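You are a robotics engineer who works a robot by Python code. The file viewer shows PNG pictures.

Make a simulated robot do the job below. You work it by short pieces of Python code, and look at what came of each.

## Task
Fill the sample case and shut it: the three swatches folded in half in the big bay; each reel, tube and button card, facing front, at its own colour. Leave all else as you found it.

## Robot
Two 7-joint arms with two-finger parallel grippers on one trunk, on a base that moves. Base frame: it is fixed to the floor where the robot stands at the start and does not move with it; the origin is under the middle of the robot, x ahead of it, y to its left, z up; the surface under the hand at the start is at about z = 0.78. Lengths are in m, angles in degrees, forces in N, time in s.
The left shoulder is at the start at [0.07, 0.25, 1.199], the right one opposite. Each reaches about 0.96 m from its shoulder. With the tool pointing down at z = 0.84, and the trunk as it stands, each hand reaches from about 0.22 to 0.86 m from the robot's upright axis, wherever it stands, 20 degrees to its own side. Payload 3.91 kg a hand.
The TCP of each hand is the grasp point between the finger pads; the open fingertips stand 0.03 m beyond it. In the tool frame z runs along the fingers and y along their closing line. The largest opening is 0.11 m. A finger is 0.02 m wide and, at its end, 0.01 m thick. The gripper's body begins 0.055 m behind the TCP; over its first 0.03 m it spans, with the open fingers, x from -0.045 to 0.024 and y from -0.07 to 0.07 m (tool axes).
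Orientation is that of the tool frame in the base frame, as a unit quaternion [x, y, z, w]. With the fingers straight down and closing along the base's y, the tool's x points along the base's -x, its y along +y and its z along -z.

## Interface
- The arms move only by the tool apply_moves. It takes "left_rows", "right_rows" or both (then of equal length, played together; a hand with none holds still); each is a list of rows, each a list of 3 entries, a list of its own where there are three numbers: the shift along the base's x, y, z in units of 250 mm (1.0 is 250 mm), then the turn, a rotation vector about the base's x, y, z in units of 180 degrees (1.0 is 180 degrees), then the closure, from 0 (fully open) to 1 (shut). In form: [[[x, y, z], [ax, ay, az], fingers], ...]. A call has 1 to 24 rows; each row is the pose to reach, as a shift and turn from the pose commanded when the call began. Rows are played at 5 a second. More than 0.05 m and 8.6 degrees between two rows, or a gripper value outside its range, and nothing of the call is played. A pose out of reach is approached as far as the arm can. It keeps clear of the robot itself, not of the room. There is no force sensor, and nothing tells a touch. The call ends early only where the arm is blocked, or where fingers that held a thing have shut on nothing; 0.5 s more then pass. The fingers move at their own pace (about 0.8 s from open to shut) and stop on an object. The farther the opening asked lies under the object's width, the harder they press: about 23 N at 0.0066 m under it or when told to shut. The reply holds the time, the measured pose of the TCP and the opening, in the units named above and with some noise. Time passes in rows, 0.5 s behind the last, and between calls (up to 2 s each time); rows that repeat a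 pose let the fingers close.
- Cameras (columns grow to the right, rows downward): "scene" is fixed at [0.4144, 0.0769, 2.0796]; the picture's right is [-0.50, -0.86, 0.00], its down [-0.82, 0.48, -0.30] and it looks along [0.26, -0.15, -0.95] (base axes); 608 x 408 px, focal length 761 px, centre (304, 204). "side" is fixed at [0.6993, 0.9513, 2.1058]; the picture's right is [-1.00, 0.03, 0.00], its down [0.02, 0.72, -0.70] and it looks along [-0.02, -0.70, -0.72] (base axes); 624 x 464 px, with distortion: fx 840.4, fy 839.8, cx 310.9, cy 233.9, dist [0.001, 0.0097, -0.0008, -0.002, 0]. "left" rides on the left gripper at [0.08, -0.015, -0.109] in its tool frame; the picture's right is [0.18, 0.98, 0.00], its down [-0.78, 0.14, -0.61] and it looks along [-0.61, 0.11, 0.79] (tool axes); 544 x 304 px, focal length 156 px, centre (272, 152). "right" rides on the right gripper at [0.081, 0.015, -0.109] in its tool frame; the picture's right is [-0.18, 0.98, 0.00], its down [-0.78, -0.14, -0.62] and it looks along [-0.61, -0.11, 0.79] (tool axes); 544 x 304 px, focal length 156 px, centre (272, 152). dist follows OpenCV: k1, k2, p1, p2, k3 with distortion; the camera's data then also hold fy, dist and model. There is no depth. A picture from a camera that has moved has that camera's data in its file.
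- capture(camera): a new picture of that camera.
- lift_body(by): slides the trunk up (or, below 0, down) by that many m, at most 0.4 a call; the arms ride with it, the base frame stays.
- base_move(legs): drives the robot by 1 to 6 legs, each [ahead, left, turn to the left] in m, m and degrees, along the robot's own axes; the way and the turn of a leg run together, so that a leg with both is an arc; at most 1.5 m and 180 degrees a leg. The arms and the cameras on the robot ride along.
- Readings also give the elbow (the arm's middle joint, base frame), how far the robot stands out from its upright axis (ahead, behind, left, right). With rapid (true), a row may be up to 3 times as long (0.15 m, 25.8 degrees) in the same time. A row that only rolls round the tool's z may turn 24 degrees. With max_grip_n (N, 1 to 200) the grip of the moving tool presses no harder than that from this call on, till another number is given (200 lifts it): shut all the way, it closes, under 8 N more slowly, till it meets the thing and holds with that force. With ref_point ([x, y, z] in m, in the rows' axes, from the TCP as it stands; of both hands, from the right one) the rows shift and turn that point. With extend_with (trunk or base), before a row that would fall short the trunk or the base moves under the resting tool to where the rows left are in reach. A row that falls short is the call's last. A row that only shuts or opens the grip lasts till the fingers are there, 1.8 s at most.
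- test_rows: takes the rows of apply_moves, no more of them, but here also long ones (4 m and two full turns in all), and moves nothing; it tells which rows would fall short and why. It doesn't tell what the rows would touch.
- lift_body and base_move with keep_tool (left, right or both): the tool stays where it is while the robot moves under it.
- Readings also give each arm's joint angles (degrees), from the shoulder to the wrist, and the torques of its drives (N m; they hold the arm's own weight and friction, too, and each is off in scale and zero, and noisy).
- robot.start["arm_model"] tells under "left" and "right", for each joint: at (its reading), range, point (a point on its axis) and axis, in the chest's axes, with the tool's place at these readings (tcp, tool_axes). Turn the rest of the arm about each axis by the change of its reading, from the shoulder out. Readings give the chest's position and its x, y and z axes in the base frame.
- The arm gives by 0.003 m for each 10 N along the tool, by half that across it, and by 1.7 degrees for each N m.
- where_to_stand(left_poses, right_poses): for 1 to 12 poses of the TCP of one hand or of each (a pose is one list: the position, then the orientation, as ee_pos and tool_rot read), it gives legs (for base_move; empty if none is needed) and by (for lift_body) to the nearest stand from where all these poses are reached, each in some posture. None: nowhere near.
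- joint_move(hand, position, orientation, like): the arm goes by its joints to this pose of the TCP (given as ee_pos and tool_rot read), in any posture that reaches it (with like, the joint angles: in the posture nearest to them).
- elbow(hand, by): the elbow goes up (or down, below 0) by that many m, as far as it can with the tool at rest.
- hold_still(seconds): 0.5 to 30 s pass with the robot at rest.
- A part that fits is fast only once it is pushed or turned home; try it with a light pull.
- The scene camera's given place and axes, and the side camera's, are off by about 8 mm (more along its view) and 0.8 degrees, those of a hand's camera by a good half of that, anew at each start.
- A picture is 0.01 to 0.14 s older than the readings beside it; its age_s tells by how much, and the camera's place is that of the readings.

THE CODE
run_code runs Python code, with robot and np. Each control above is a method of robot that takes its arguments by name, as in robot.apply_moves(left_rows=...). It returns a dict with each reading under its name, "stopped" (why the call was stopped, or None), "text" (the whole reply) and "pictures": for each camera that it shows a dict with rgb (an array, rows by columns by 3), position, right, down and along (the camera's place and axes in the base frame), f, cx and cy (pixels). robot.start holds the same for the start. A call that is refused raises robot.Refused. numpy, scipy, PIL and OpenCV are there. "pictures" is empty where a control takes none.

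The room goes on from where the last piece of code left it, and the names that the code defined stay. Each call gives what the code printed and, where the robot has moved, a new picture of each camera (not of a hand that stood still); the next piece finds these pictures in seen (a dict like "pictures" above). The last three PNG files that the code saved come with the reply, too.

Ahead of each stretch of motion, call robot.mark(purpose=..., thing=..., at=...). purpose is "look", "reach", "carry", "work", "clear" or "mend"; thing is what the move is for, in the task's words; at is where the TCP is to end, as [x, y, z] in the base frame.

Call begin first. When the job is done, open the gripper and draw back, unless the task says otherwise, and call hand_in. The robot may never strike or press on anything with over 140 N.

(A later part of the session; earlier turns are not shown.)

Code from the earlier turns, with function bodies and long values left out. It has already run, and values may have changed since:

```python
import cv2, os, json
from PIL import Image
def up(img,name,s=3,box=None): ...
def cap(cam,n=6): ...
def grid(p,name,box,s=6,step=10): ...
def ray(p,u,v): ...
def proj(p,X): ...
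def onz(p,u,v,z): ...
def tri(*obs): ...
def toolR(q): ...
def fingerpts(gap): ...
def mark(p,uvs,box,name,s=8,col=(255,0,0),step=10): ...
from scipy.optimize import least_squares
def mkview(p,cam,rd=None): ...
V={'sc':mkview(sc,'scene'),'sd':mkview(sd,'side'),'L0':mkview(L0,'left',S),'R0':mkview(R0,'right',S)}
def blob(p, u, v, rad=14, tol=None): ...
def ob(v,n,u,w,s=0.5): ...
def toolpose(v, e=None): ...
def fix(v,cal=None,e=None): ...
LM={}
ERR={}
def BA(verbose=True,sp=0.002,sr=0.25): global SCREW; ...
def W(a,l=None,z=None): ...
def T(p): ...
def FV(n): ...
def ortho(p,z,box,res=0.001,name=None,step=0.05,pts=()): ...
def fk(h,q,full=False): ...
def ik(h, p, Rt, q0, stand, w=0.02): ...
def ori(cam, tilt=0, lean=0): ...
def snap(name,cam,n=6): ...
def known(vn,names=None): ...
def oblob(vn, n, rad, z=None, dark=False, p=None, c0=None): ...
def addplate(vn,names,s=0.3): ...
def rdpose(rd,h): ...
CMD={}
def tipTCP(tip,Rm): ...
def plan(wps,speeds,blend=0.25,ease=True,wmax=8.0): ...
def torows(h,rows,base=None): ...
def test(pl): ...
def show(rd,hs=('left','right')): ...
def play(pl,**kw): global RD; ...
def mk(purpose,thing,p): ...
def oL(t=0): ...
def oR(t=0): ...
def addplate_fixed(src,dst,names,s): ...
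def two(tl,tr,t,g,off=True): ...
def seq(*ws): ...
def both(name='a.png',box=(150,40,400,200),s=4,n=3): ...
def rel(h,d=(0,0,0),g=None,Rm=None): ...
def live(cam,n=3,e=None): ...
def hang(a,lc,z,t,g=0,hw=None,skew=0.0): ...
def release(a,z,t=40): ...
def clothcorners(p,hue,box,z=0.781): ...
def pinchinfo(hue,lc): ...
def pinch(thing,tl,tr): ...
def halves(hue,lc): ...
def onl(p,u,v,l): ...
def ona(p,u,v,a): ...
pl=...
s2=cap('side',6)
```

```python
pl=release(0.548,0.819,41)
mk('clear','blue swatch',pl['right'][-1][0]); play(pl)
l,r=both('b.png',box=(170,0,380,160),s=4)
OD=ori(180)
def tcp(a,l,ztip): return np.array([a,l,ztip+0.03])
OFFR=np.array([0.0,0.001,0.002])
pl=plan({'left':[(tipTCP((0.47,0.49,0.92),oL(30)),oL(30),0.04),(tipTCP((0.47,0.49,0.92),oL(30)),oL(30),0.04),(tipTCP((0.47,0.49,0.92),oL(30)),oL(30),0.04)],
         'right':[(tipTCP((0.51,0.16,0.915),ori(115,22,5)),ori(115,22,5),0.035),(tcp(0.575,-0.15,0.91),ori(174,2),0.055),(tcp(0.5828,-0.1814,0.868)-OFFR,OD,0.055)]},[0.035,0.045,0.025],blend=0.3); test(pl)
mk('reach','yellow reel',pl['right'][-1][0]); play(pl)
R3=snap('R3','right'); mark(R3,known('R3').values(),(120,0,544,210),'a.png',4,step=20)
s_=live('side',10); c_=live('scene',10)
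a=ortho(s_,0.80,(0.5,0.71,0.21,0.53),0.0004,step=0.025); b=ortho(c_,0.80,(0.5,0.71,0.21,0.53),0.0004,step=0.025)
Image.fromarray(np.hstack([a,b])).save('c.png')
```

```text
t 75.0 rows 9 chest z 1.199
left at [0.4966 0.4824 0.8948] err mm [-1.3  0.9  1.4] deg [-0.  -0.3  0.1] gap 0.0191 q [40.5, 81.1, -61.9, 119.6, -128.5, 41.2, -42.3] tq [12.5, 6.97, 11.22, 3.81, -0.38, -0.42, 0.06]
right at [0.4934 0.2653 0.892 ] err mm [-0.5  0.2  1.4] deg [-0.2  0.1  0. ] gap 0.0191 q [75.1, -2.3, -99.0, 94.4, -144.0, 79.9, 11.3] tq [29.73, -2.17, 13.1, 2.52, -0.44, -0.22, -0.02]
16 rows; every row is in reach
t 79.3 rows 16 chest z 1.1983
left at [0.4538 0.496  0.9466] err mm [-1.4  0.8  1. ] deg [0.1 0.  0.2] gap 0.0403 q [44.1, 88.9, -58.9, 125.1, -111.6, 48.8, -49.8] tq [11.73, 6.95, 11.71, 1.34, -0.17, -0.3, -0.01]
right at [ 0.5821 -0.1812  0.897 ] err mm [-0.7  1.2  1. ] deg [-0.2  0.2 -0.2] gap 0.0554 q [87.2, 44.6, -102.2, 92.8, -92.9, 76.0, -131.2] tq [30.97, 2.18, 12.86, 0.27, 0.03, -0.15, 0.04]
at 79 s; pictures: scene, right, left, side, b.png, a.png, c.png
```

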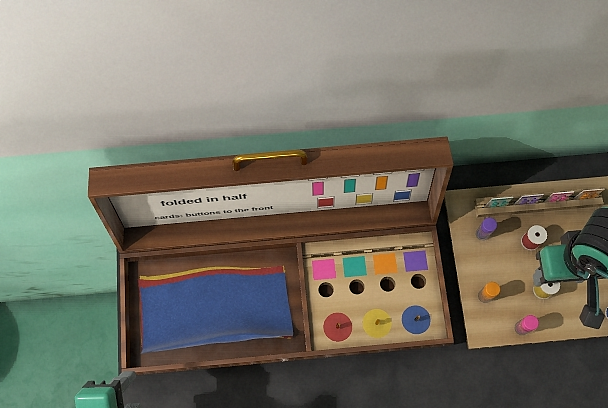

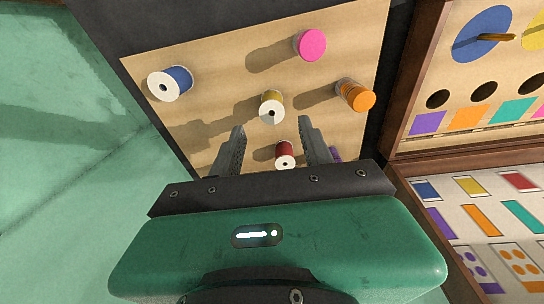

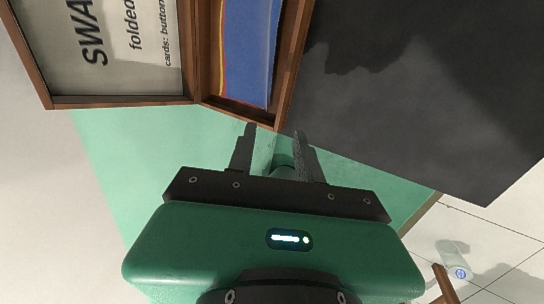

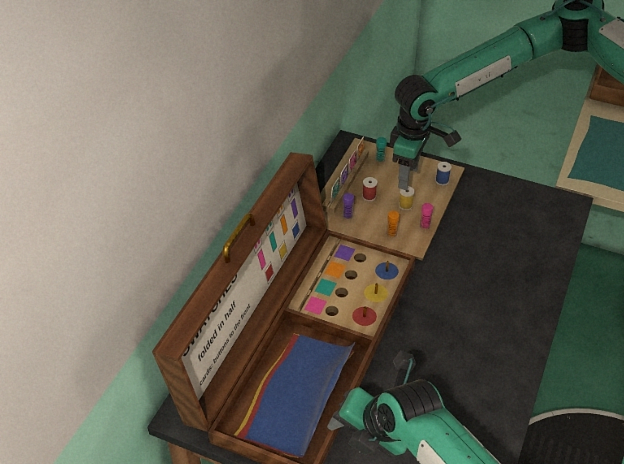

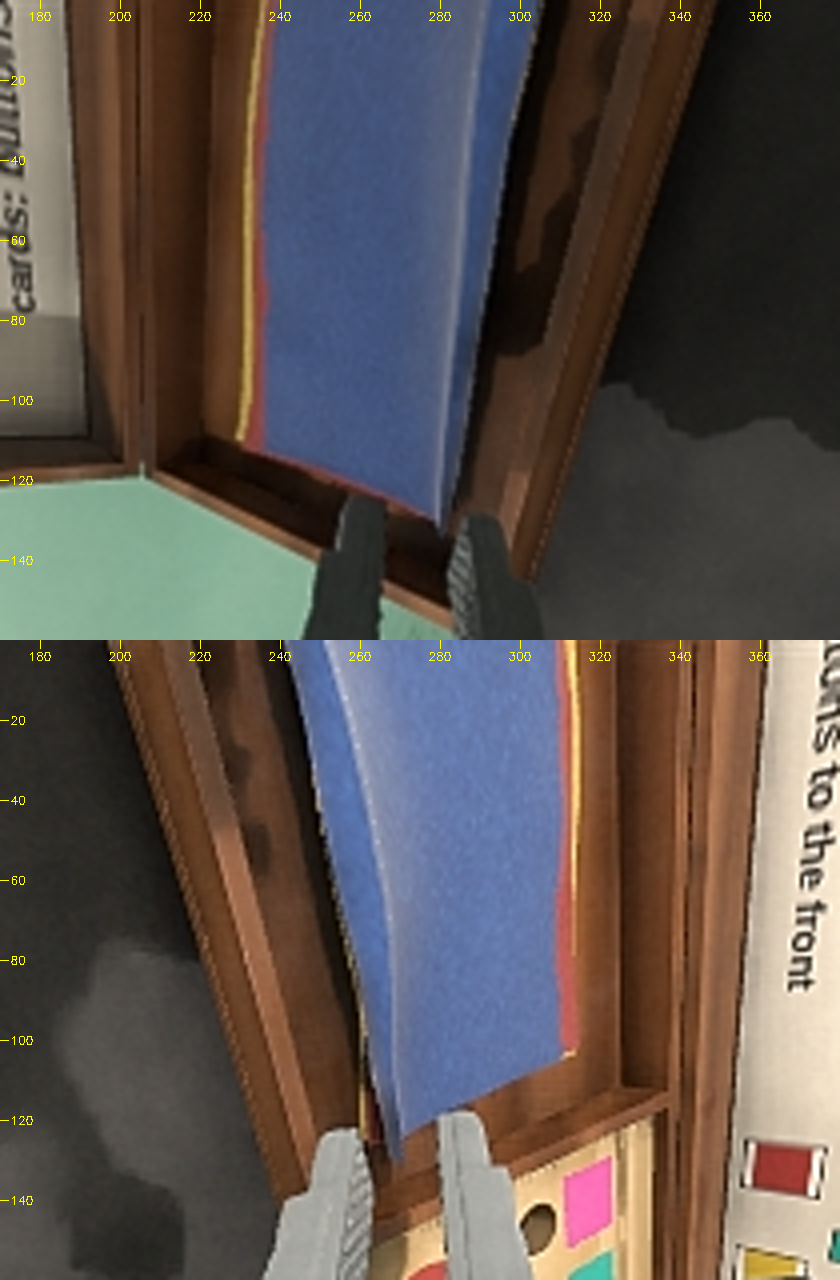

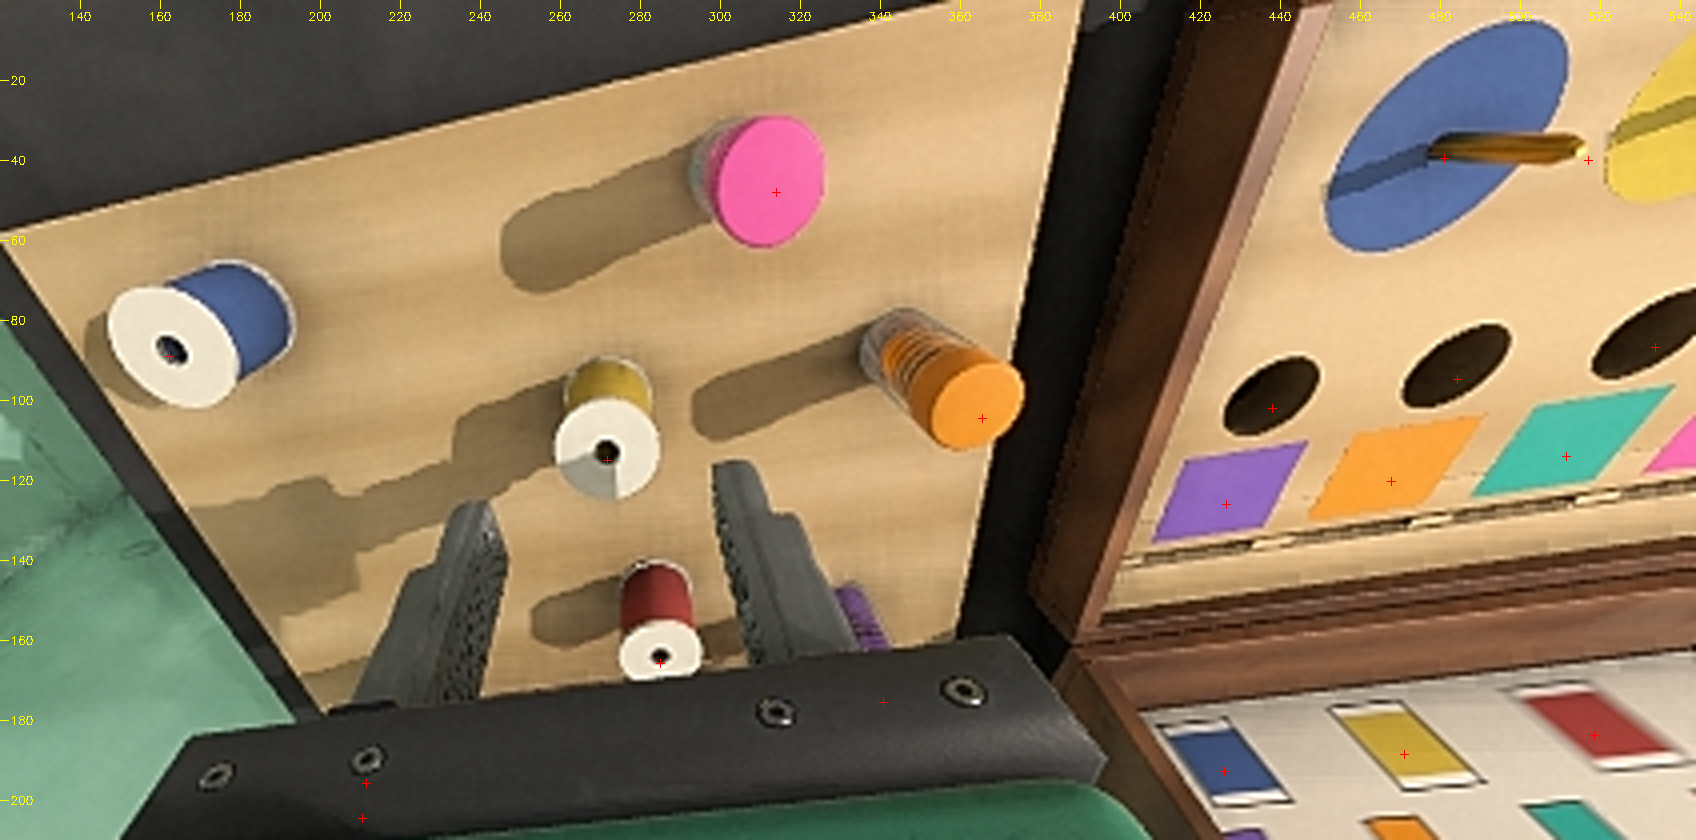

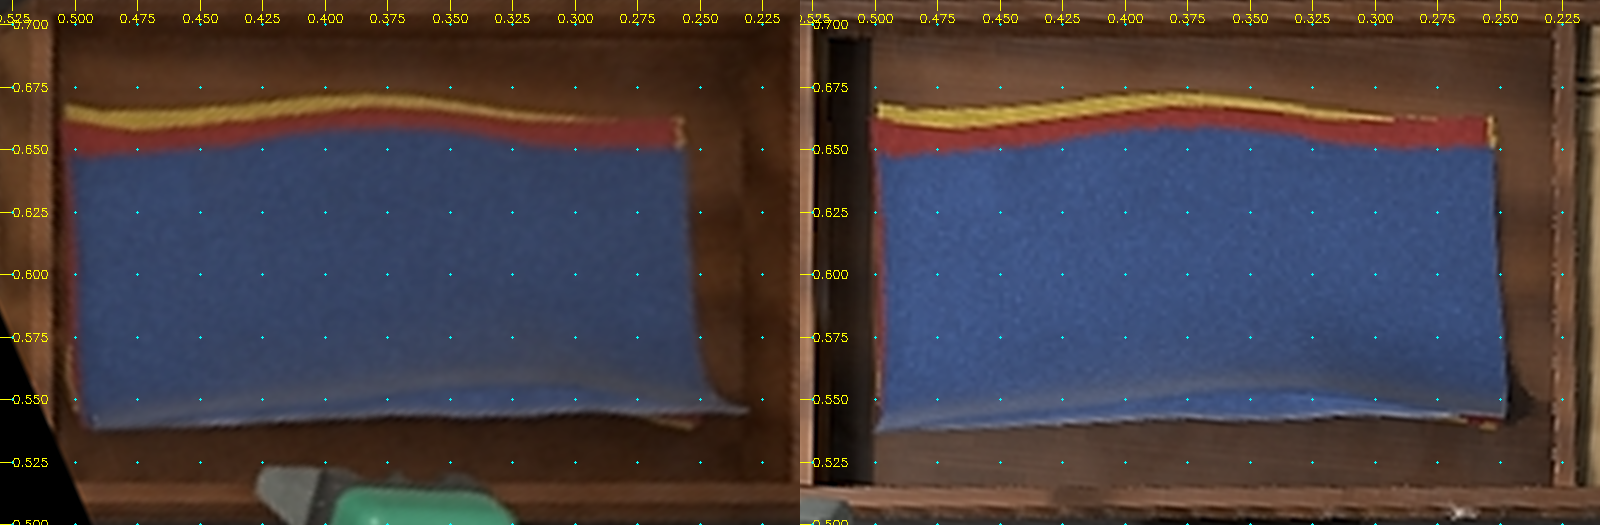

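```python
from scipy.ndimage import map_coordinates
def edges(p,P3,Tn,w=3.0,minc=12):
    """P3,Tn: model points and tangents (table frame). Returns found pixel points, normals, and a mask."""
    uv=proj(p,W(P3)); t=proj(p,W(P3+1e-4*Tn))-uv; t/=np.linalg.norm(t,axis=1,keepdims=True); n=np.stack([t[:,1],-t[:,0]],1)
    s=np.arange(-w-1,w+1.01,0.2); img=p['rgb'].astype(float); prof=0
    for o in(-0.6,0,0.6):
        X=uv[:,None,:]+s[None,:,None]*n[:,None,:]+o*t[:,None,:]-0.5
        prof=prof+np.stack([map_coordinates(img[...,c],[X[...,1],X[...,0]],order=1,mode='nearest') for c in range(3)],-1)/3
    g=np.linalg.norm(prof[:,5:]-prof[:,:-5],axis=2); sm=(s[5:]+s[:-5])/2
    i=(g*np.exp(-(sm/(1.6*w))**2)).argmax(1); gm=g[np.arange(len(g)),i]
    wt=np.clip(g-0.55*gm[:,None],0,None)*(np.abs(sm[None]-sm[i][:,None])<1.3); d=(wt*sm).sum(1)/np.maximum(wt.sum(1),1e-9)
    H,Wd=img.shape[:2]; ok=(gm>minc)&(np.abs(d)<w)&(uv[:,0]>2)&(uv[:,0]<Wd-2)&(uv[:,1]>2)&(uv[:,1]<H-2)
    return uv+d[:,None]*n,n,ok
def circ(c,r,n=48,a0=0,a1=360):
    th=np.radians(np.linspace(a0,a1,n,endpoint=False)); return np.array(c)+r*np.stack([np.cos(th),np.sin(th),0*th],1),np.stack([-np.sin(th),np.cos(th),0*th],1)
def fitcircle(p,c,r,free='alr',w=3,rng=(0,360),it=4):
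    x=np.r_[c,r].astype(float); idx=['alzr'.index(k) for k in free]
    for k in range(it):
        P3,Tn=circ(x[:3],x[3],60,*rng); q,n,ok=edges(p,P3,Tn,w if k<2 else min(w,1.5))
        def f(y):
            xx=x.copy(); xx[idx]=y; return ((proj(p,W(circ(xx[:3],xx[3],60,*rng)[0]))-q)*n).sum(1)[ok]
        s=least_squares(f,x[idx],loss='cauchy',f_scale=0.3,x_scale=0.001); x[idx]=s.x
    return x,float(np.median(np.abs(s.fun))),int(ok.sum())
for n,uv in {'reelY':(271.6,112.8),'reelR':(285.2,163.9),'reelB':(162.9,87.5),'tubeO':(364.3,100.7),'tubeP':(313,45.3),'pegB':(516.7,37.2)}.items(): ob('R3',n,*uv,.4 if n[0]=='r' else .8)
ERR['R3']=ERR['R1'].copy()
addplate('R3',['hV','hO','sqV','sqO','sqT'],0.35)
for n in('lB','lY','lR'):
    uv=proj(FV('R3'),LM[n]); b=blob(V['R3'],*uv,22); print(n,uv,b); ob('R3',n,b[0],b[1]+0.0,0.8)
BA(); R3=FV('R3')
for n in('reelY','reelR','reelB','tubeO','tubeP','tubeV','pegB','pegY','pegR','dB','dY','dR','hV','hO','hT','hP','sqV','sqP'): print(n,T(LM[n]))
print('R3 err',T(ERR['R3'][:3])*1000)
for n,r0 in(('reelY',.0165),('reelB',.0165),('reelY',.0038),('reelB',.0038),('tubeO',.012),('tubeP',.012),('dB',.0235),('hV',.012),('hO',.012)): print(n,fitcircle(R3,T(LM[n]),r0,w=2))
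c=T(LM['reelY']); print('bottom',fitcircle(R3,[c[0],c[1],0.789],0.0165,'z',w=2,rng=(110,250)))
grid(R3,'a.png',(240,20,385,135),11)
```

```text
R3 hV [437.6  99.6] [-1.5  0.2] size 25.0
R3 hO [483.7  92.1] [-1.4  0.3] size 25.1
R3 sqV [426.4 123.8] [-1.4  0.5] size 35.4
R3 sqO [467.5 117.8] [-1.5  0.3] size 36.0
R3 sqT [511.5 111.2] [-1.6  0.5] size 35.0
lB [425.3881 191.3075] (np.float64(425.98142979819664), np.float64(190.71309217117505), np.float64(258.77777777777777))
lY [470.2102 186.7937] (np.float64(471.0783732935286), np.float64(186.1329959262369), np.float64(297.75))
lR [517.5543 181.9709] (np.float64(518.9503796435743), np.float64(181.312562751004), np.float64(295.11111111111114))
sc rms 0.15 []
R0 rms 0.14 []
L0 rms 0.11 []
sd rms 0.23 []
L1 rms 0.08 []
R1 rms 0.13 []
L2 rms 0.16 []
R2 rms 0.18 []
R3 rms 0.21 []
scene [  1.7  -7.8 -13.1] [-0.12 -1.12  0.24]
side [0.4 6.2 4.3] [ 0.17 -0.06  0.15]
left [ 3.9 -3.5 -4.8] [ 0.23  0.28 -0.21]
right [-2.1  0.7 -2.8] [ 0.33 -0.08 -0.02]
L0 [-1.3 -0.4 -1.8] [ 0.07  0.1  -0.  ]
R0 [0.4 0.3 1.5] [ 0.07  0.01 -0.1 ]
L1 [-1.7  0.3 -1.8] [0.13 0.07 0.01]
R1 [0.3 0.1 1.5] [ 0.07 -0.03 -0.13]
L2 [-1.2  0.5 -1.8] [ 0.09  0.1  -0.07]
R2 [ 2.1 -1.2  0.8] [-0.11 -0.04  0.08]
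R3 [ 1.1 -0.6  1.9] [ 0.    0.01 -0.18]
screw [ 0.0226 -0.0631  0.0457  0.0251]
reelY [ 0.5823 -0.1814  0.8325]
reelR [ 0.6687 -0.1764  0.8326]
reelB [ 0.5312 -0.2949  0.8318]
tubeO [ 0.5804 -0.081   0.8491]
tubeP [ 0.521  -0.133   0.8481]
tubeV [ 0.6895 -0.0959  0.8471]
pegB [0.5479 0.0431 0.8412]
pegY [0.5478 0.1082 0.8391]
pegR [0.5478 0.1735 0.8392]
dB [0.5483 0.043  0.8112]
dY [0.5486 0.108  0.8114]
dR [0.5483 0.1731 0.8116]
hV [0.6123 0.0301 0.8112]
hO [0.6122 0.082  0.8111]
hT [0.612  0.1344 0.8111]
hP [0.6121 0.1861 0.8112]
sqV [0.6473 0.03   0.8114]
sqP [0.6473 0.186  0.8114]
R3 err [ 1.2918 -0.0638  1.9134]
reelY (array([ 0.5824, -0.1811,  0.8325,  0.0161]), 0.08174455849302212, 60)
reelB (array([ 0.5316, -0.2946,  0.8318,  0.0163]), 0.22460708753164627, 60)
reelY (array([ 0.5826, -0.1812,  0.8325,  0.0038]), 0.05596236006167644, 60)
reelB (array([ 0.5315, -0.2951,  0.8318,  0.0039]), 0.04896767954350601, 60)
tubeO (array([ 0.581 , -0.0814,  0.8491,  0.0117]), 0.18908097991439582, 59)
tubeP (array([ 0.5216, -0.1332,  0.8481,  0.0115]), 0.11641385971985613, 60)
dB (array([0.5485, 0.043 , 0.8112, 0.0239]), 0.08106659875676325, 60)
hV (array([0.6123, 0.0301, 0.8112, 0.0128]), 0.07357842547638296, 60)
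hO (array([0.6123, 0.0821, 0.8111, 0.0128]), 0.06306513091804021, 60)
bottom (array([ 0.5823, -0.1814,  0.7969,  0.0165]), 0.40464311126094765, 58)
at 79 s; pictures: a.png
```

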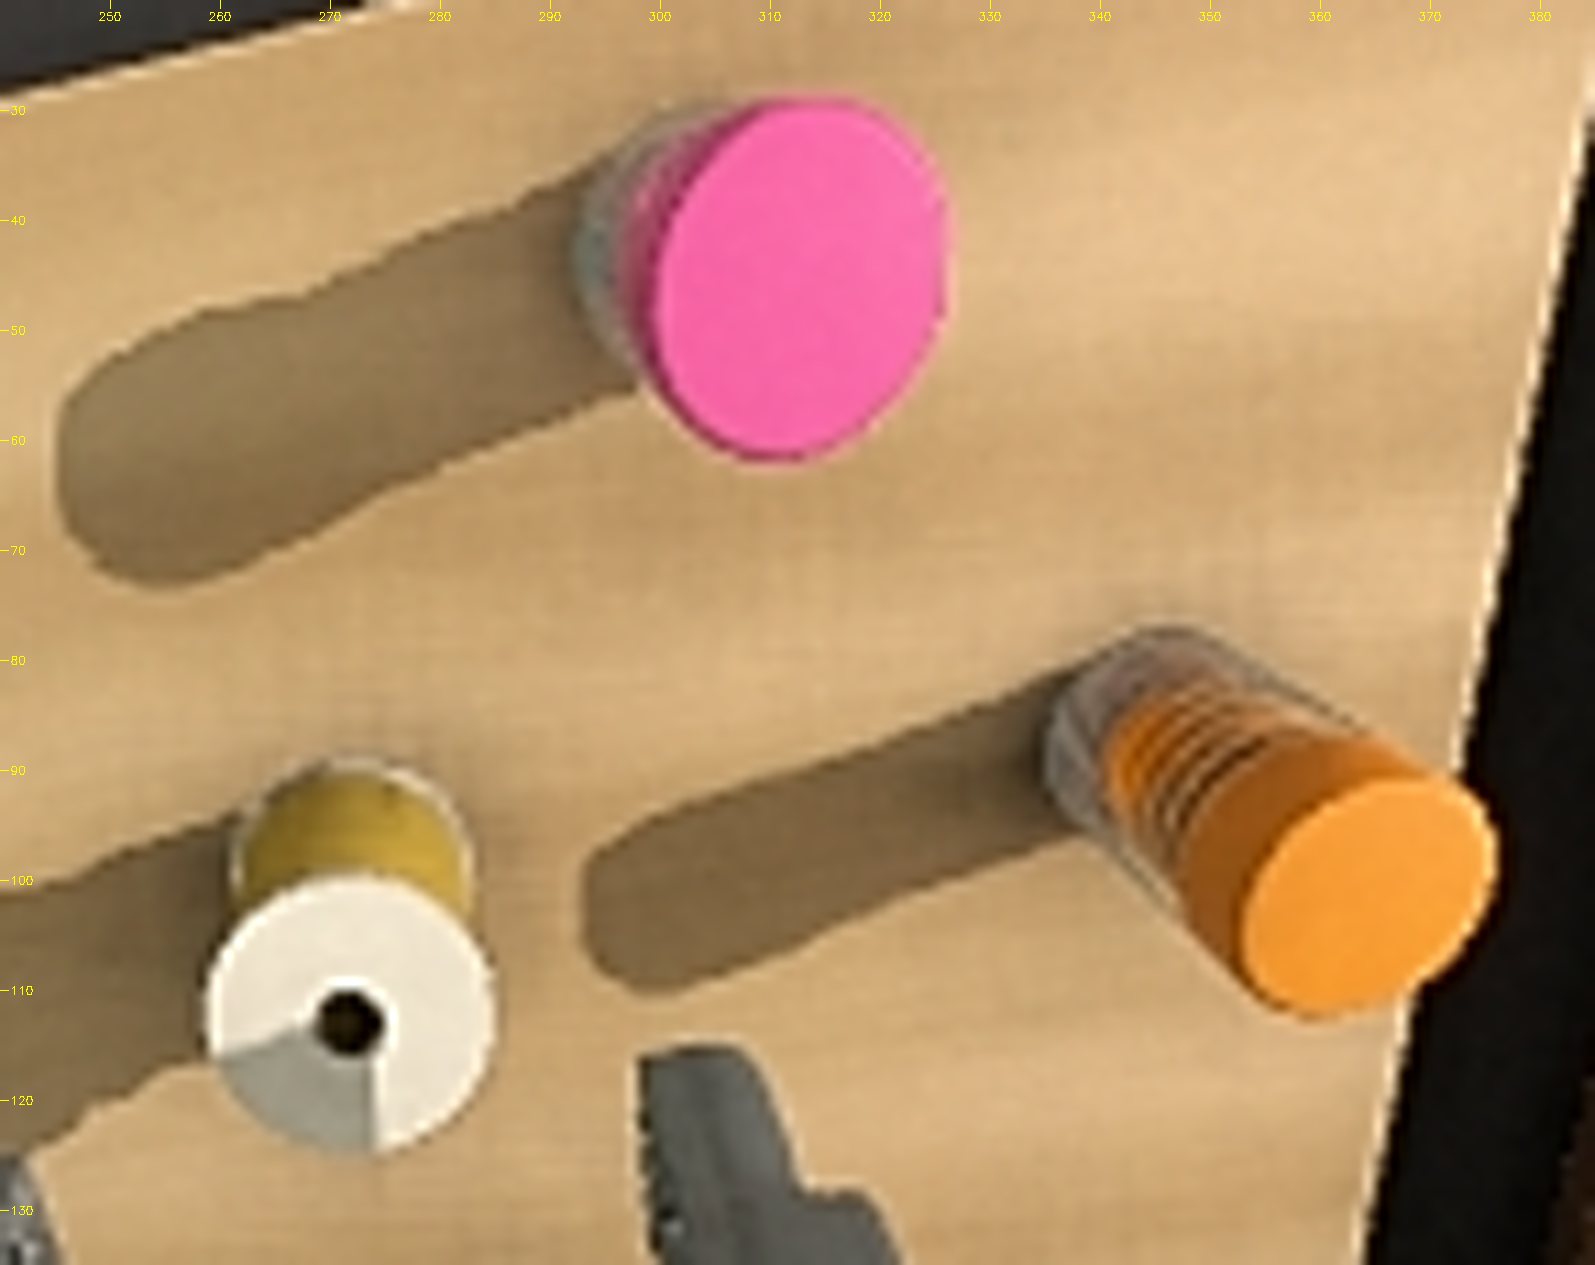

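```python
ER=ERR['R3'].copy()
OFFR=np.array([0.0006,0.0011,0.0029])
def go(wps,speeds,purpose,thing,blend=0.25,do_test=False,**kw):
    pl=plan({'right':wps},speeds,blend=blend)
    if do_test: test(pl)
    mk(purpose,thing,pl['right'][-1][0]); return play(pl,**kw)
def grip(g,n=None,h='right'):
    kw={} if n is None else {'max_grip_n':n}
    return play({h:[rel(h,g=g)]},**kw)
def intool(p,X): return p['tR'].T@(W(X)-p['tp'])
c=T(LM['reelY'])
go([(tcp(c[0],c[1],0.8115)-OFFR,OD,0.05)],[0.025],'reach','yellow reel')
p=live('right',4,ER); f=fitcircle(p,c,0.016,'alz',w=4); print(f, fitcircle(p,f[0][:3],0.0038,'alr',w=2), intool(p,f[0][:3]))
if abs(intool(p,f[0][:3])[1])<0.004 and abs(intool(p,f[0][:3])[0])<0.003: grip(0.0,12)
p=live('right',6,ER); f=fitcircle(p,c,0.016,'alz',w=4); print(f, fitcircle(p,f[0][:3],0.0038,'alr',w=2), intool(p,f[0][:3]))
mark(p,proj(p,W(circ(f[0][:3],0.016,16)[0])),(215,95,325,185),'a.png',12);
```

```text
t 80.9 rows 5 chest z 1.1983
right at [ 0.5812 -0.1814  0.8395] err mm [-0.5  1.1  0.9] deg [-0.2 -0.2 -0.2] gap 0.0495 q [82.2, 43.2, -103.5, 90.1, -96.4, 71.2, -131.3] tq [31.04, 4.64, 12.05, 1.45, 0.05, -0.26, 0.04]
(array([ 0.582 , -0.181 ,  0.8327,  0.016 ]), 0.09393012382299032, 59) (array([ 0.5822, -0.1811,  0.8327,  0.0038]), 0.059777968201381385, 60) [-0.0002  0.001   0.0091]
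t 82.3 rows 1 chest z 1.1984
right at [ 0.5816 -0.1811  0.8399] err mm [-0.1  1.3  1.3] deg [ 0.1  0.1 -0.2] gap 0.03 q [82.1, 43.2, -103.3, 89.8, -96.0, 71.2, -131.7] tq [29.96, 4.02, 10.83, 1.21, 0.0, 0.09, -0.12]
(array([ 0.5798, -0.1816,  0.8355,  0.016 ]), 0.2236620393885136, 60) (array([ 0.5806, -0.1816,  0.8355,  0.0038]), 0.04782168330408944, 60) [0.0026 0.0003 0.0068]
at 82 s; pictures: scene, right, side, a.png
```

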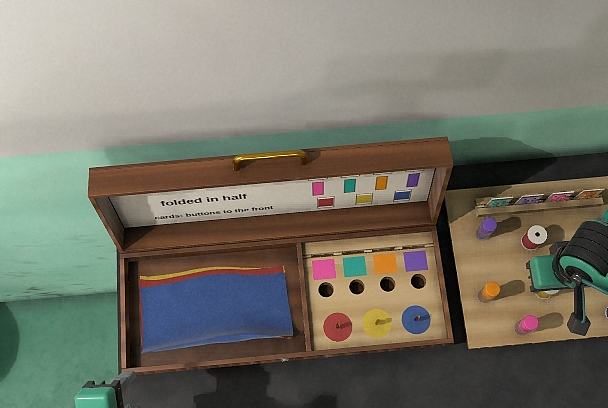

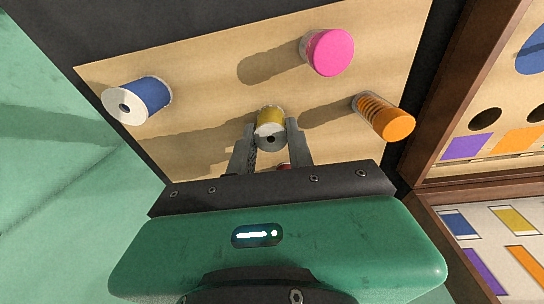

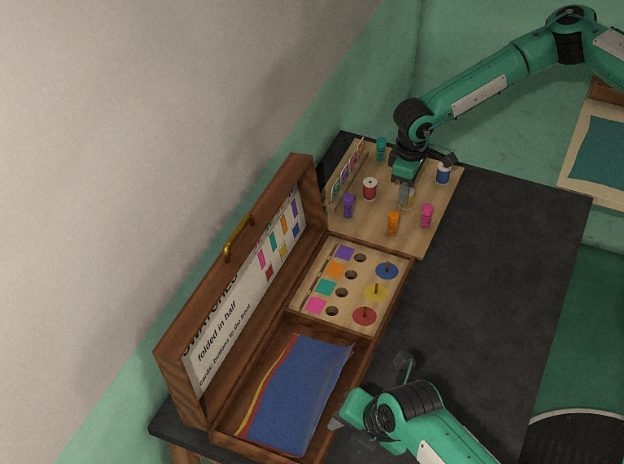

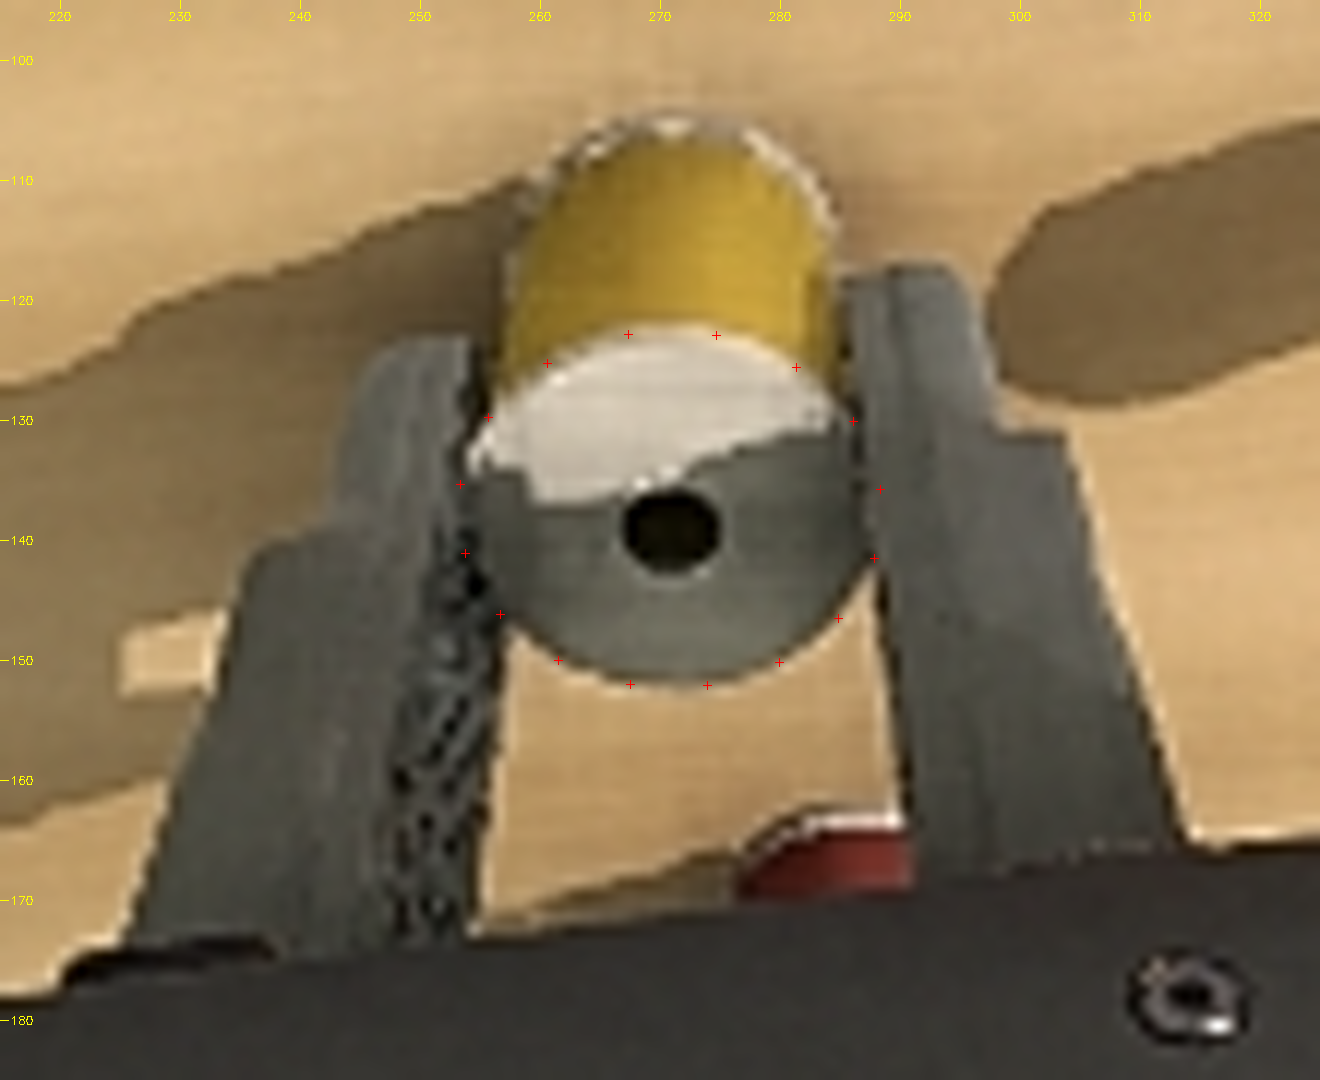

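```python
def bore(p,zt,guess=(0,0),r=0.0038):
    """centre of a circle lying across the tool's z at tool depth zt; returns tool coordinates"""
    X=T(p['tp']+p['tR']@np.array([guess[0],guess[1],zt])); f=fitcircle(p,X,r,'alr',w=3)
    uv=proj(p,W(f[0][:3])); o,d=ray(p,*uv); o=p['tR'].T@(o-p['tp']); d=p['tR'].T@d
    return o+d*(zt-o[2])/d[2],f
HELD,f=bore(p,0.0092); print(HELD,f)
ZP=0.8113
DISC={'R':0.1731,'Y':0.1080,'B':0.0430}; AD=0.5483
HOLE={'P':0.1861,'T':0.1341,'O':0.0821,'V':0.0301}; AH=0.6122; ASQ=0.6473
def boxpts(x,y,z): return np.array([[a,b,c] for a in x for b in y for c in z])
def handmask(p,gap,extra=()):
    m=np.zeros(p['rgb'].shape[:2],np.uint8)
    sets=[boxpts((-0.011,0.011),(s*(gap/2-0.0005),s*(gap/2+0.016)),(0.031,-0.06)) for s in(-1,1)]+[boxpts((-0.024,0.024),(-0.058,0.058),(-0.055,-0.10))]+list(extra)
    for P in sets:
        uv=proj(p,p['tp']+P@p['tR'].T); cv2.fillConvexPoly(m,cv2.convexHull(np.round(uv).astype(np.int32)),1)
    m[215:]=1
    return cv2.dilate(m,np.ones((5,5),np.uint8))
def cyl(c,r,z0,z1): 
    th=np.linspace(0,2*np.pi,16,endpoint=False); return np.array([[c[0]+r*np.cos(t),c[1]+r*np.sin(t),z] for t in th for z in(z0,z1)])
PLACED=[]  # solids standing in the case (table frame point sets), to mask
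def platemodel():
    P=[];Tn=[]
    for l in DISC.values(): a,b=circ((AD,l,ZP),0.0238,40); P.append(a); Tn.append(b)
    for l in HOLE.values():
        a,b=circ((AH,l,ZP),0.0127,20); P.append(a); Tn.append(b); s=np.linspace(-0.8,0.8,7)
        for sg in(-1,1):
            P.append(np.stack([ASQ+sg*0.0168+0*s,l+0.0188*s,ZP+0*s],1)); Tn.append(np.tile([0,1.,0],(7,1)))
            P.append(np.stack([ASQ+0.0168*s,l+sg*0.0188+0*s,ZP+0*s],1)); Tn.append(np.tile([1.,0,0],(7,1)))
    return np.vstack(P),np.vstack(Tn)
def pnp(raw,gap,extra=(),e0=None,name=None):
    e=np.array(ER if e0 is None else e0,float); P3,Tn=platemodel(); p=fix(raw,None,e); m=handmask(p,gap,extra)
    for Q in PLACED:
        Qw=W(Q)
        if (((Qw-p['position'])@p['along'])>0.02).all(): cv2.fillConvexPoly(m,cv2.convexHull(np.round(proj(p,Qw)).astype(np.int32)),1)
    prior=np.array(ER,float)
    for w in(5,3.5,2,1.5,1.2):
        p=fix(raw,None,e); q,n,ok=edges(p,P3,Tn,w,minc=15); qi=np.clip(np.round(q).astype(int),0,[543,303]); ok&=m[qi[:,1],qi[:,0]]==0
        def f(x): return np.r_[((proj(fix(raw,None,x),W(P3))-q)*n).sum(1)[ok],(x[:3]-prior[:3])/0.004*0.4,(x[3:]-prior[3:])/np.radians(0.3)*0.4]
        s=least_squares(f,e,loss='cauchy',f_scale=0.3 if w<3 else 0.8,x_scale=0.001); e=s.x
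    p=fix(raw,None,e); r=s.fun[:-6]
    print('pnp: n',ok.sum(),'median %.2f px'%np.median(np.abs(r)),'err mm',np.round(T(e[:3])*1000,1),'deg',np.round(np.degrees(T(e[3:])),2))
    p['e']=e; p['pts']=proj(p,W(P3[ok])); return p
def raw(cam='right',n=6):
    p=cap(cam,n); p['cam']=cam; return p
def tool2T(p,x): return T(p['tp']+np.asarray(x)@p['tR'].T)
c=CMD['right'][0]; tgt=np.array([AD,DISC['Y'],0.905])-OFFR+[HELD[0],-HELD[1],0]
go([(np.array([c[0],c[1]+0.005,0.92]),OD,0),(np.array([AD+0.005,0.03,0.928]),OD,0),(tgt+[0,0,0.012],OD,0),(tgt,OD,0)],[0.03,0.04,0.03,0.012],'carry','yellow reel')
rw=raw(); p=pnp(rw,0.03,[cyl(HELD,0.017,0.008,0.055)])
H2,f=bore(p,0.0092,HELD[:2]); print(H2,f)
bot=tool2T(p,H2+[0,0,0.045]); print('bottom',bot,'to peg mm',np.round((np.array([AD,DISC['Y']])-bot[:2])*1000,1),'axis',T(p['tR'][:,2]))
mark(p,list(p['pts'])+list(proj(p,W(circ(bot,0.016,16)[0])))+list(proj(p,W([[AD,l,z] for l in DISC.values() for z in(ZP,0.841)]))),(170,50,380,190),'a.png',8);
```

```text
[ 0.0002 -0.0001  0.0092] (array([ 0.5822, -0.182 ,  0.8331,  0.0038]), 0.04781231097105838, 60)
t 85.4 rows 14 chest z 1.1994
right at [0.5475 0.1078 0.903 ] err mm [-0.4  0.8  0.9] deg [ 0.1  0.2 -0.2] gap 0.0297 q [86.1, 12.3, -100.2, 85.5, -92.9, 78.5, -106.2] tq [34.96, 2.01, 12.73, 0.8, 0.06, -0.31, 0.06]
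pnp: n 147 median 0.09 px err mm [ 2.  -0.3  2.4] deg [-0.15  0.05 -0.26]
[ 0.0003 -0.0002  0.0092] (array([0.5488, 0.107 , 0.8965, 0.0038]), 0.06712838597606105, 60)
bottom [0.5486 0.1071 0.8515] to peg mm [-0.3  0.9] axis [-0.0042  0.0013 -1.    ]
at 85 s; pictures: scene, right, side, a.png
```

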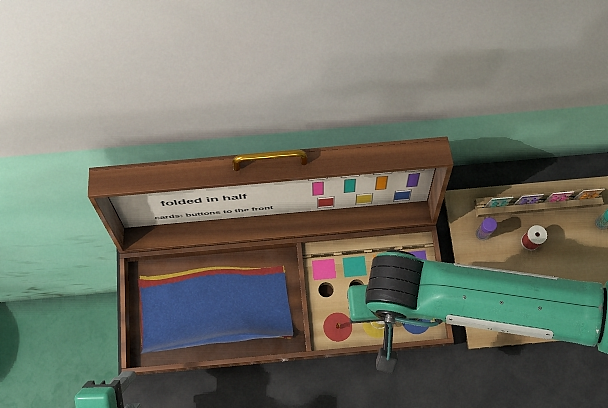

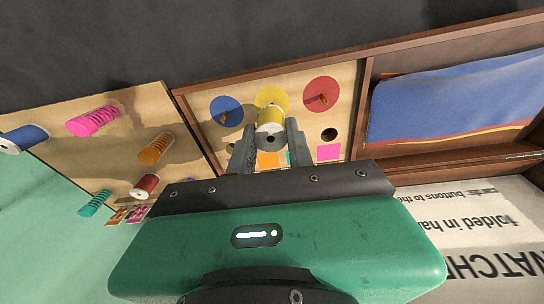

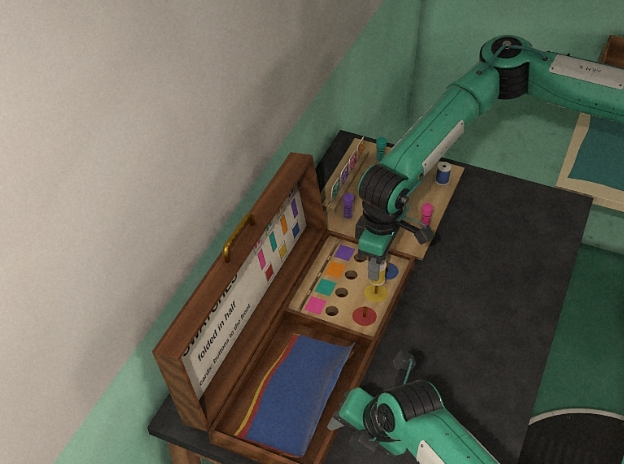

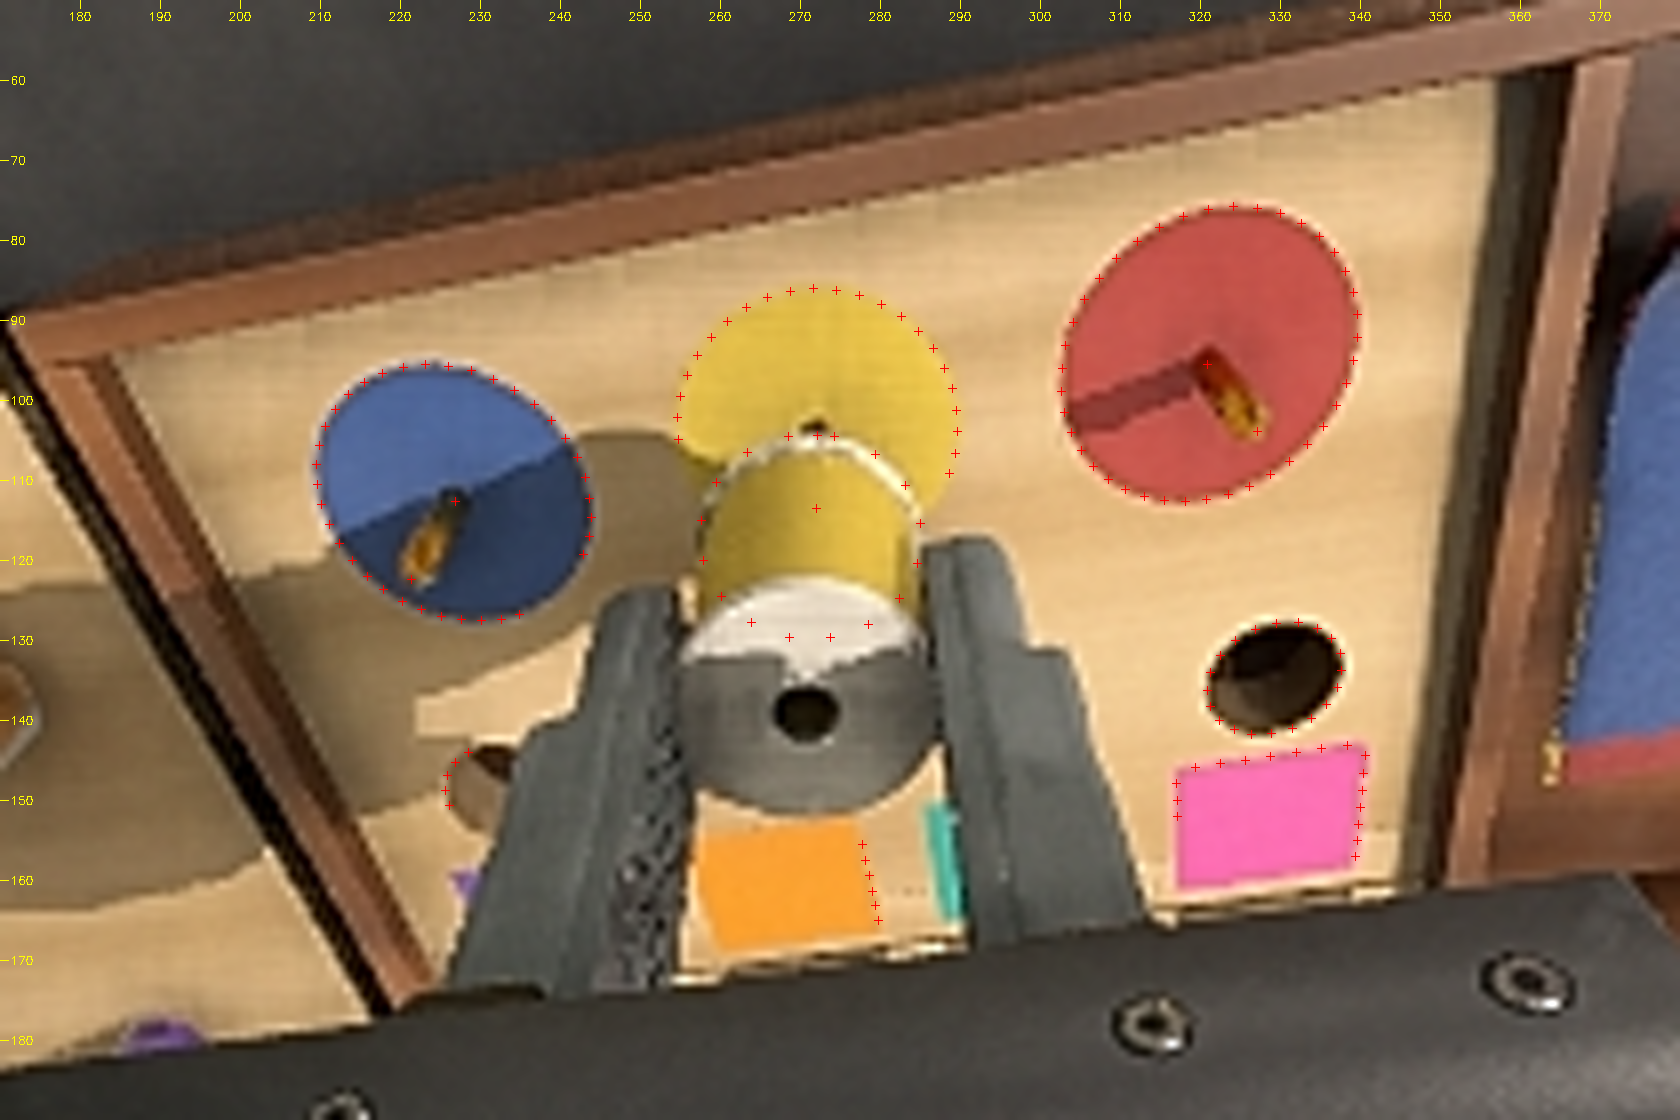

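```python
def insert(bot,target,thing,first=0.006,press=0.0005,v=0.009):
    d=np.array(target)-bot; c=CMD['right'][0]; Rm=CMD['right'][1]
    return go([(c+[d[0],d[1],-first],Rm,0),(c+[d[0],d[1],d[2]-press],Rm,0)],[0.005,v],'carry',thing)
insert(bot,(AD,DISC['Y'],ZP),'yellow reel')
rw=raw(); p=pnp(rw,0.03,[cyl(HELD,0.017,0.008,0.055)],e0=p['e'])
H2,f=bore(p,0.0092,HELD[:2]); print(H2,f)
bot=tool2T(p,H2+[0,0,0.045]); print('bottom',bot)
mark(p,list(p['pts']),(170,50,380,190),'a.png',6); grid(cap('side',4),'b.png',(330,240,430,340),8)
```

```text
t 87.1 rows 7 chest z 1.1994
right at [0.5478 0.1096 0.8632] err mm [0.2 1.6 1.8] deg [ 0.1  0.1 -0.2] gap 0.0297 q [83.0, 11.3, -102.0, 83.3, -95.4, 75.7, -106.7] tq [31.3, 2.44, 11.22, 1.44, 0.18, -0.3, 0.03]
pnp: n 122 median 0.10 px err mm [ 2.  -0.3  2.3] deg [-0.26 -0.04 -0.21]
[ 0.0003 -0.0002  0.0092] (array([0.5492, 0.1088, 0.8566, 0.0038]), 0.06069648420861472, 60)
bottom [0.5491 0.1088 0.8116]
at 87 s; pictures: scene, right, side, a.png, b.png
```

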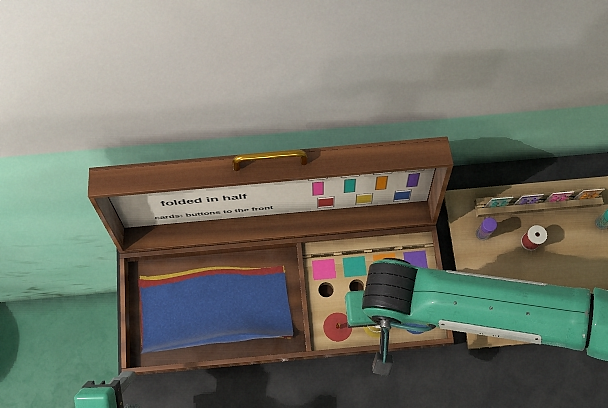

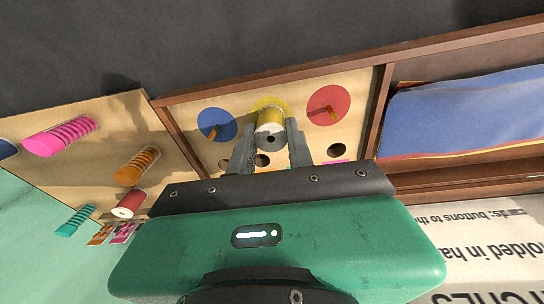

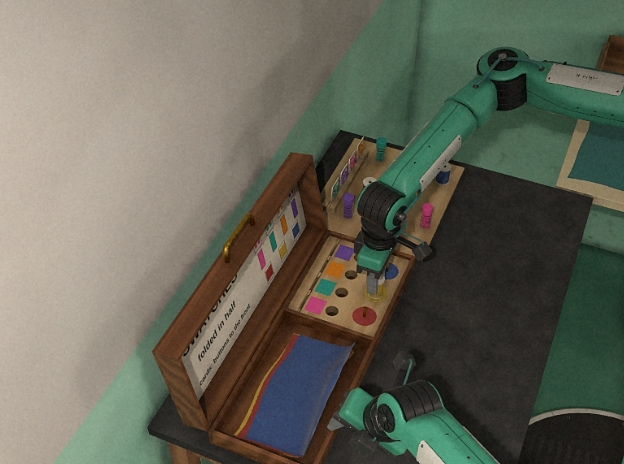

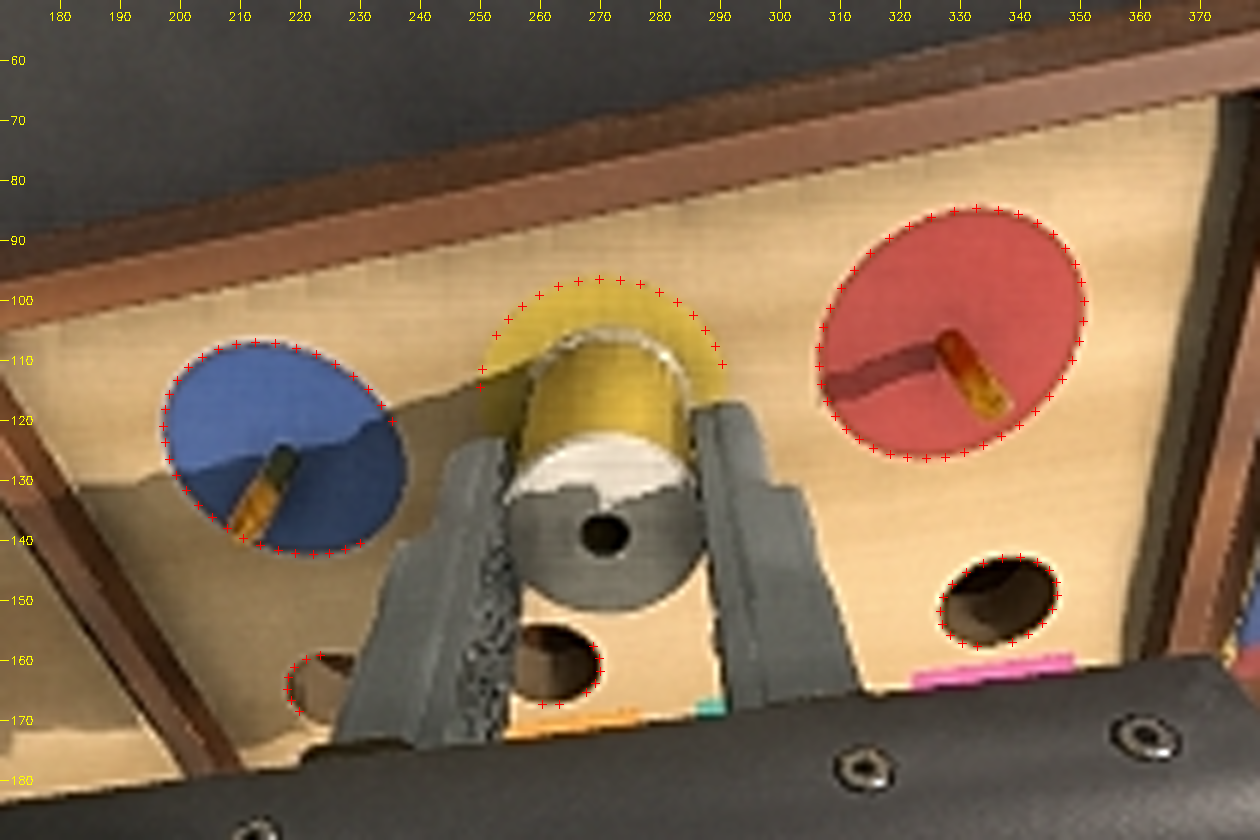

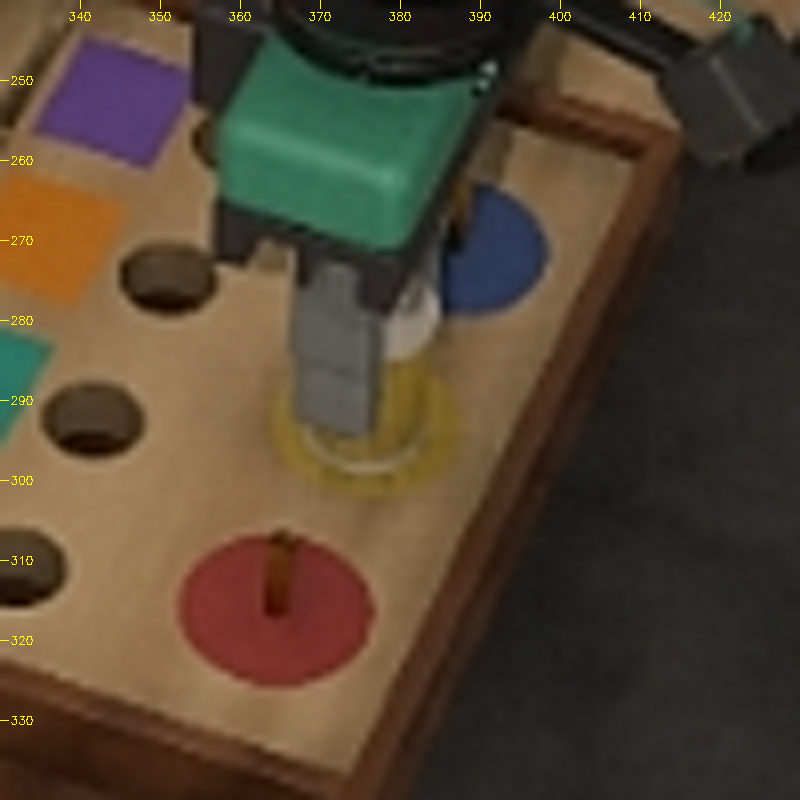

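```python
def letgo(thing,g,up=0.035,nxt=None):
    """open to g, and return the first waypoint of the way out"""
    mk('clear',thing,CMD['right'][0]); play({'right':[rel('right',g=g)]})
    return (CMD['right'][0]+[0,0,up],CMD['right'][1],g)
def pickreel(n,thing,w0):
    global HELD,ER_pick
    c=T(LM[n]); zt=0.8115
    s=CMD['right'][0]; d=np.sign(c[1]-s[1])
    go([w0,(np.array([s[0]+0.15*(c[0]-s[0]),s[1]+0.15*(c[1]-s[1]),0.915]),OD,0.05),(np.array([s[0]+0.88*(c[0]-s[0]),s[1]+0.88*(c[1]-s[1]),0.91]),OD,0.05),(tcp(c[0],c[1],0.852)-OFFR,OD,0.05),(tcp(c[0],c[1],zt)-OFFR,OD,0.05)],[0.025,0.035,0.045,0.03,0.02],'reach',thing)
    p=live('right',4,ER); f=fitcircle(p,c,0.016,'alz',w=4); t=intool(p,f[0][:3]); print(f,'in tool',t)
    if abs(t[1])>0.004 or abs(t[0])>0.004: print('off'); return None
    grip(0.0,12); p=live('right',6,ER); HELD,f=bore(p,t[2]); print('held',HELD,f); return p
w0=letgo('yellow reel',0.044); PLACED.append(cyl((AD,DISC['Y']),0.018,ZP,0.858))
p=pickreel('reelB','blue reel',w0)
if p: grid(p,'a.png',(215,95,325,185),7)
```

```text
t 87.7 rows 1 chest z 1.1993
right at [0.5476 0.1097 0.8621] err mm [-0.   1.8  0.7] deg [ 0.1  0.1 -0.2] gap 0.0439 q [82.9, 11.3, -102.1, 83.2, -95.5, 75.7, -106.7] tq [34.15, 2.16, 13.1, 1.25, 0.12, -0.15, -0.02]
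t 91.3 rows 16 chest z 1.1978
right at [ 0.5304 -0.295   0.8397] err mm [-0.2  1.   1.1] deg [-0.   0.1 -0.2] gap 0.0488 q [83.1, 58.6, -105.7, 97.1, -96.6, 69.1, -139.8] tq [26.29, 4.5, 12.28, 0.72, 0.08, -0.27, 0.03]
(array([ 0.5287, -0.294 ,  0.8361,  0.016 ]), 0.2781256045299377, 60) in tool [0.0028 0.0016 0.0059]
t 92.5 rows 1 chest z 1.1978
right at [ 0.5304 -0.2953  0.8401] err mm [-0.2  0.8  1.5] deg [-0.1 -0.  -0.2] gap 0.0304 q [83.1, 58.7, -105.6, 97.2, -96.8, 69.1, -139.7] tq [25.37, 2.92, 11.13, 1.69, 0.18, -0.22, 0.01]
held [0.0019 0.0003 0.0059] (array([ 0.5294, -0.2955,  0.8364,  0.0038]), 0.05786678613515338, 60)
at 93 s; pictures: scene, right, side, a.png
```

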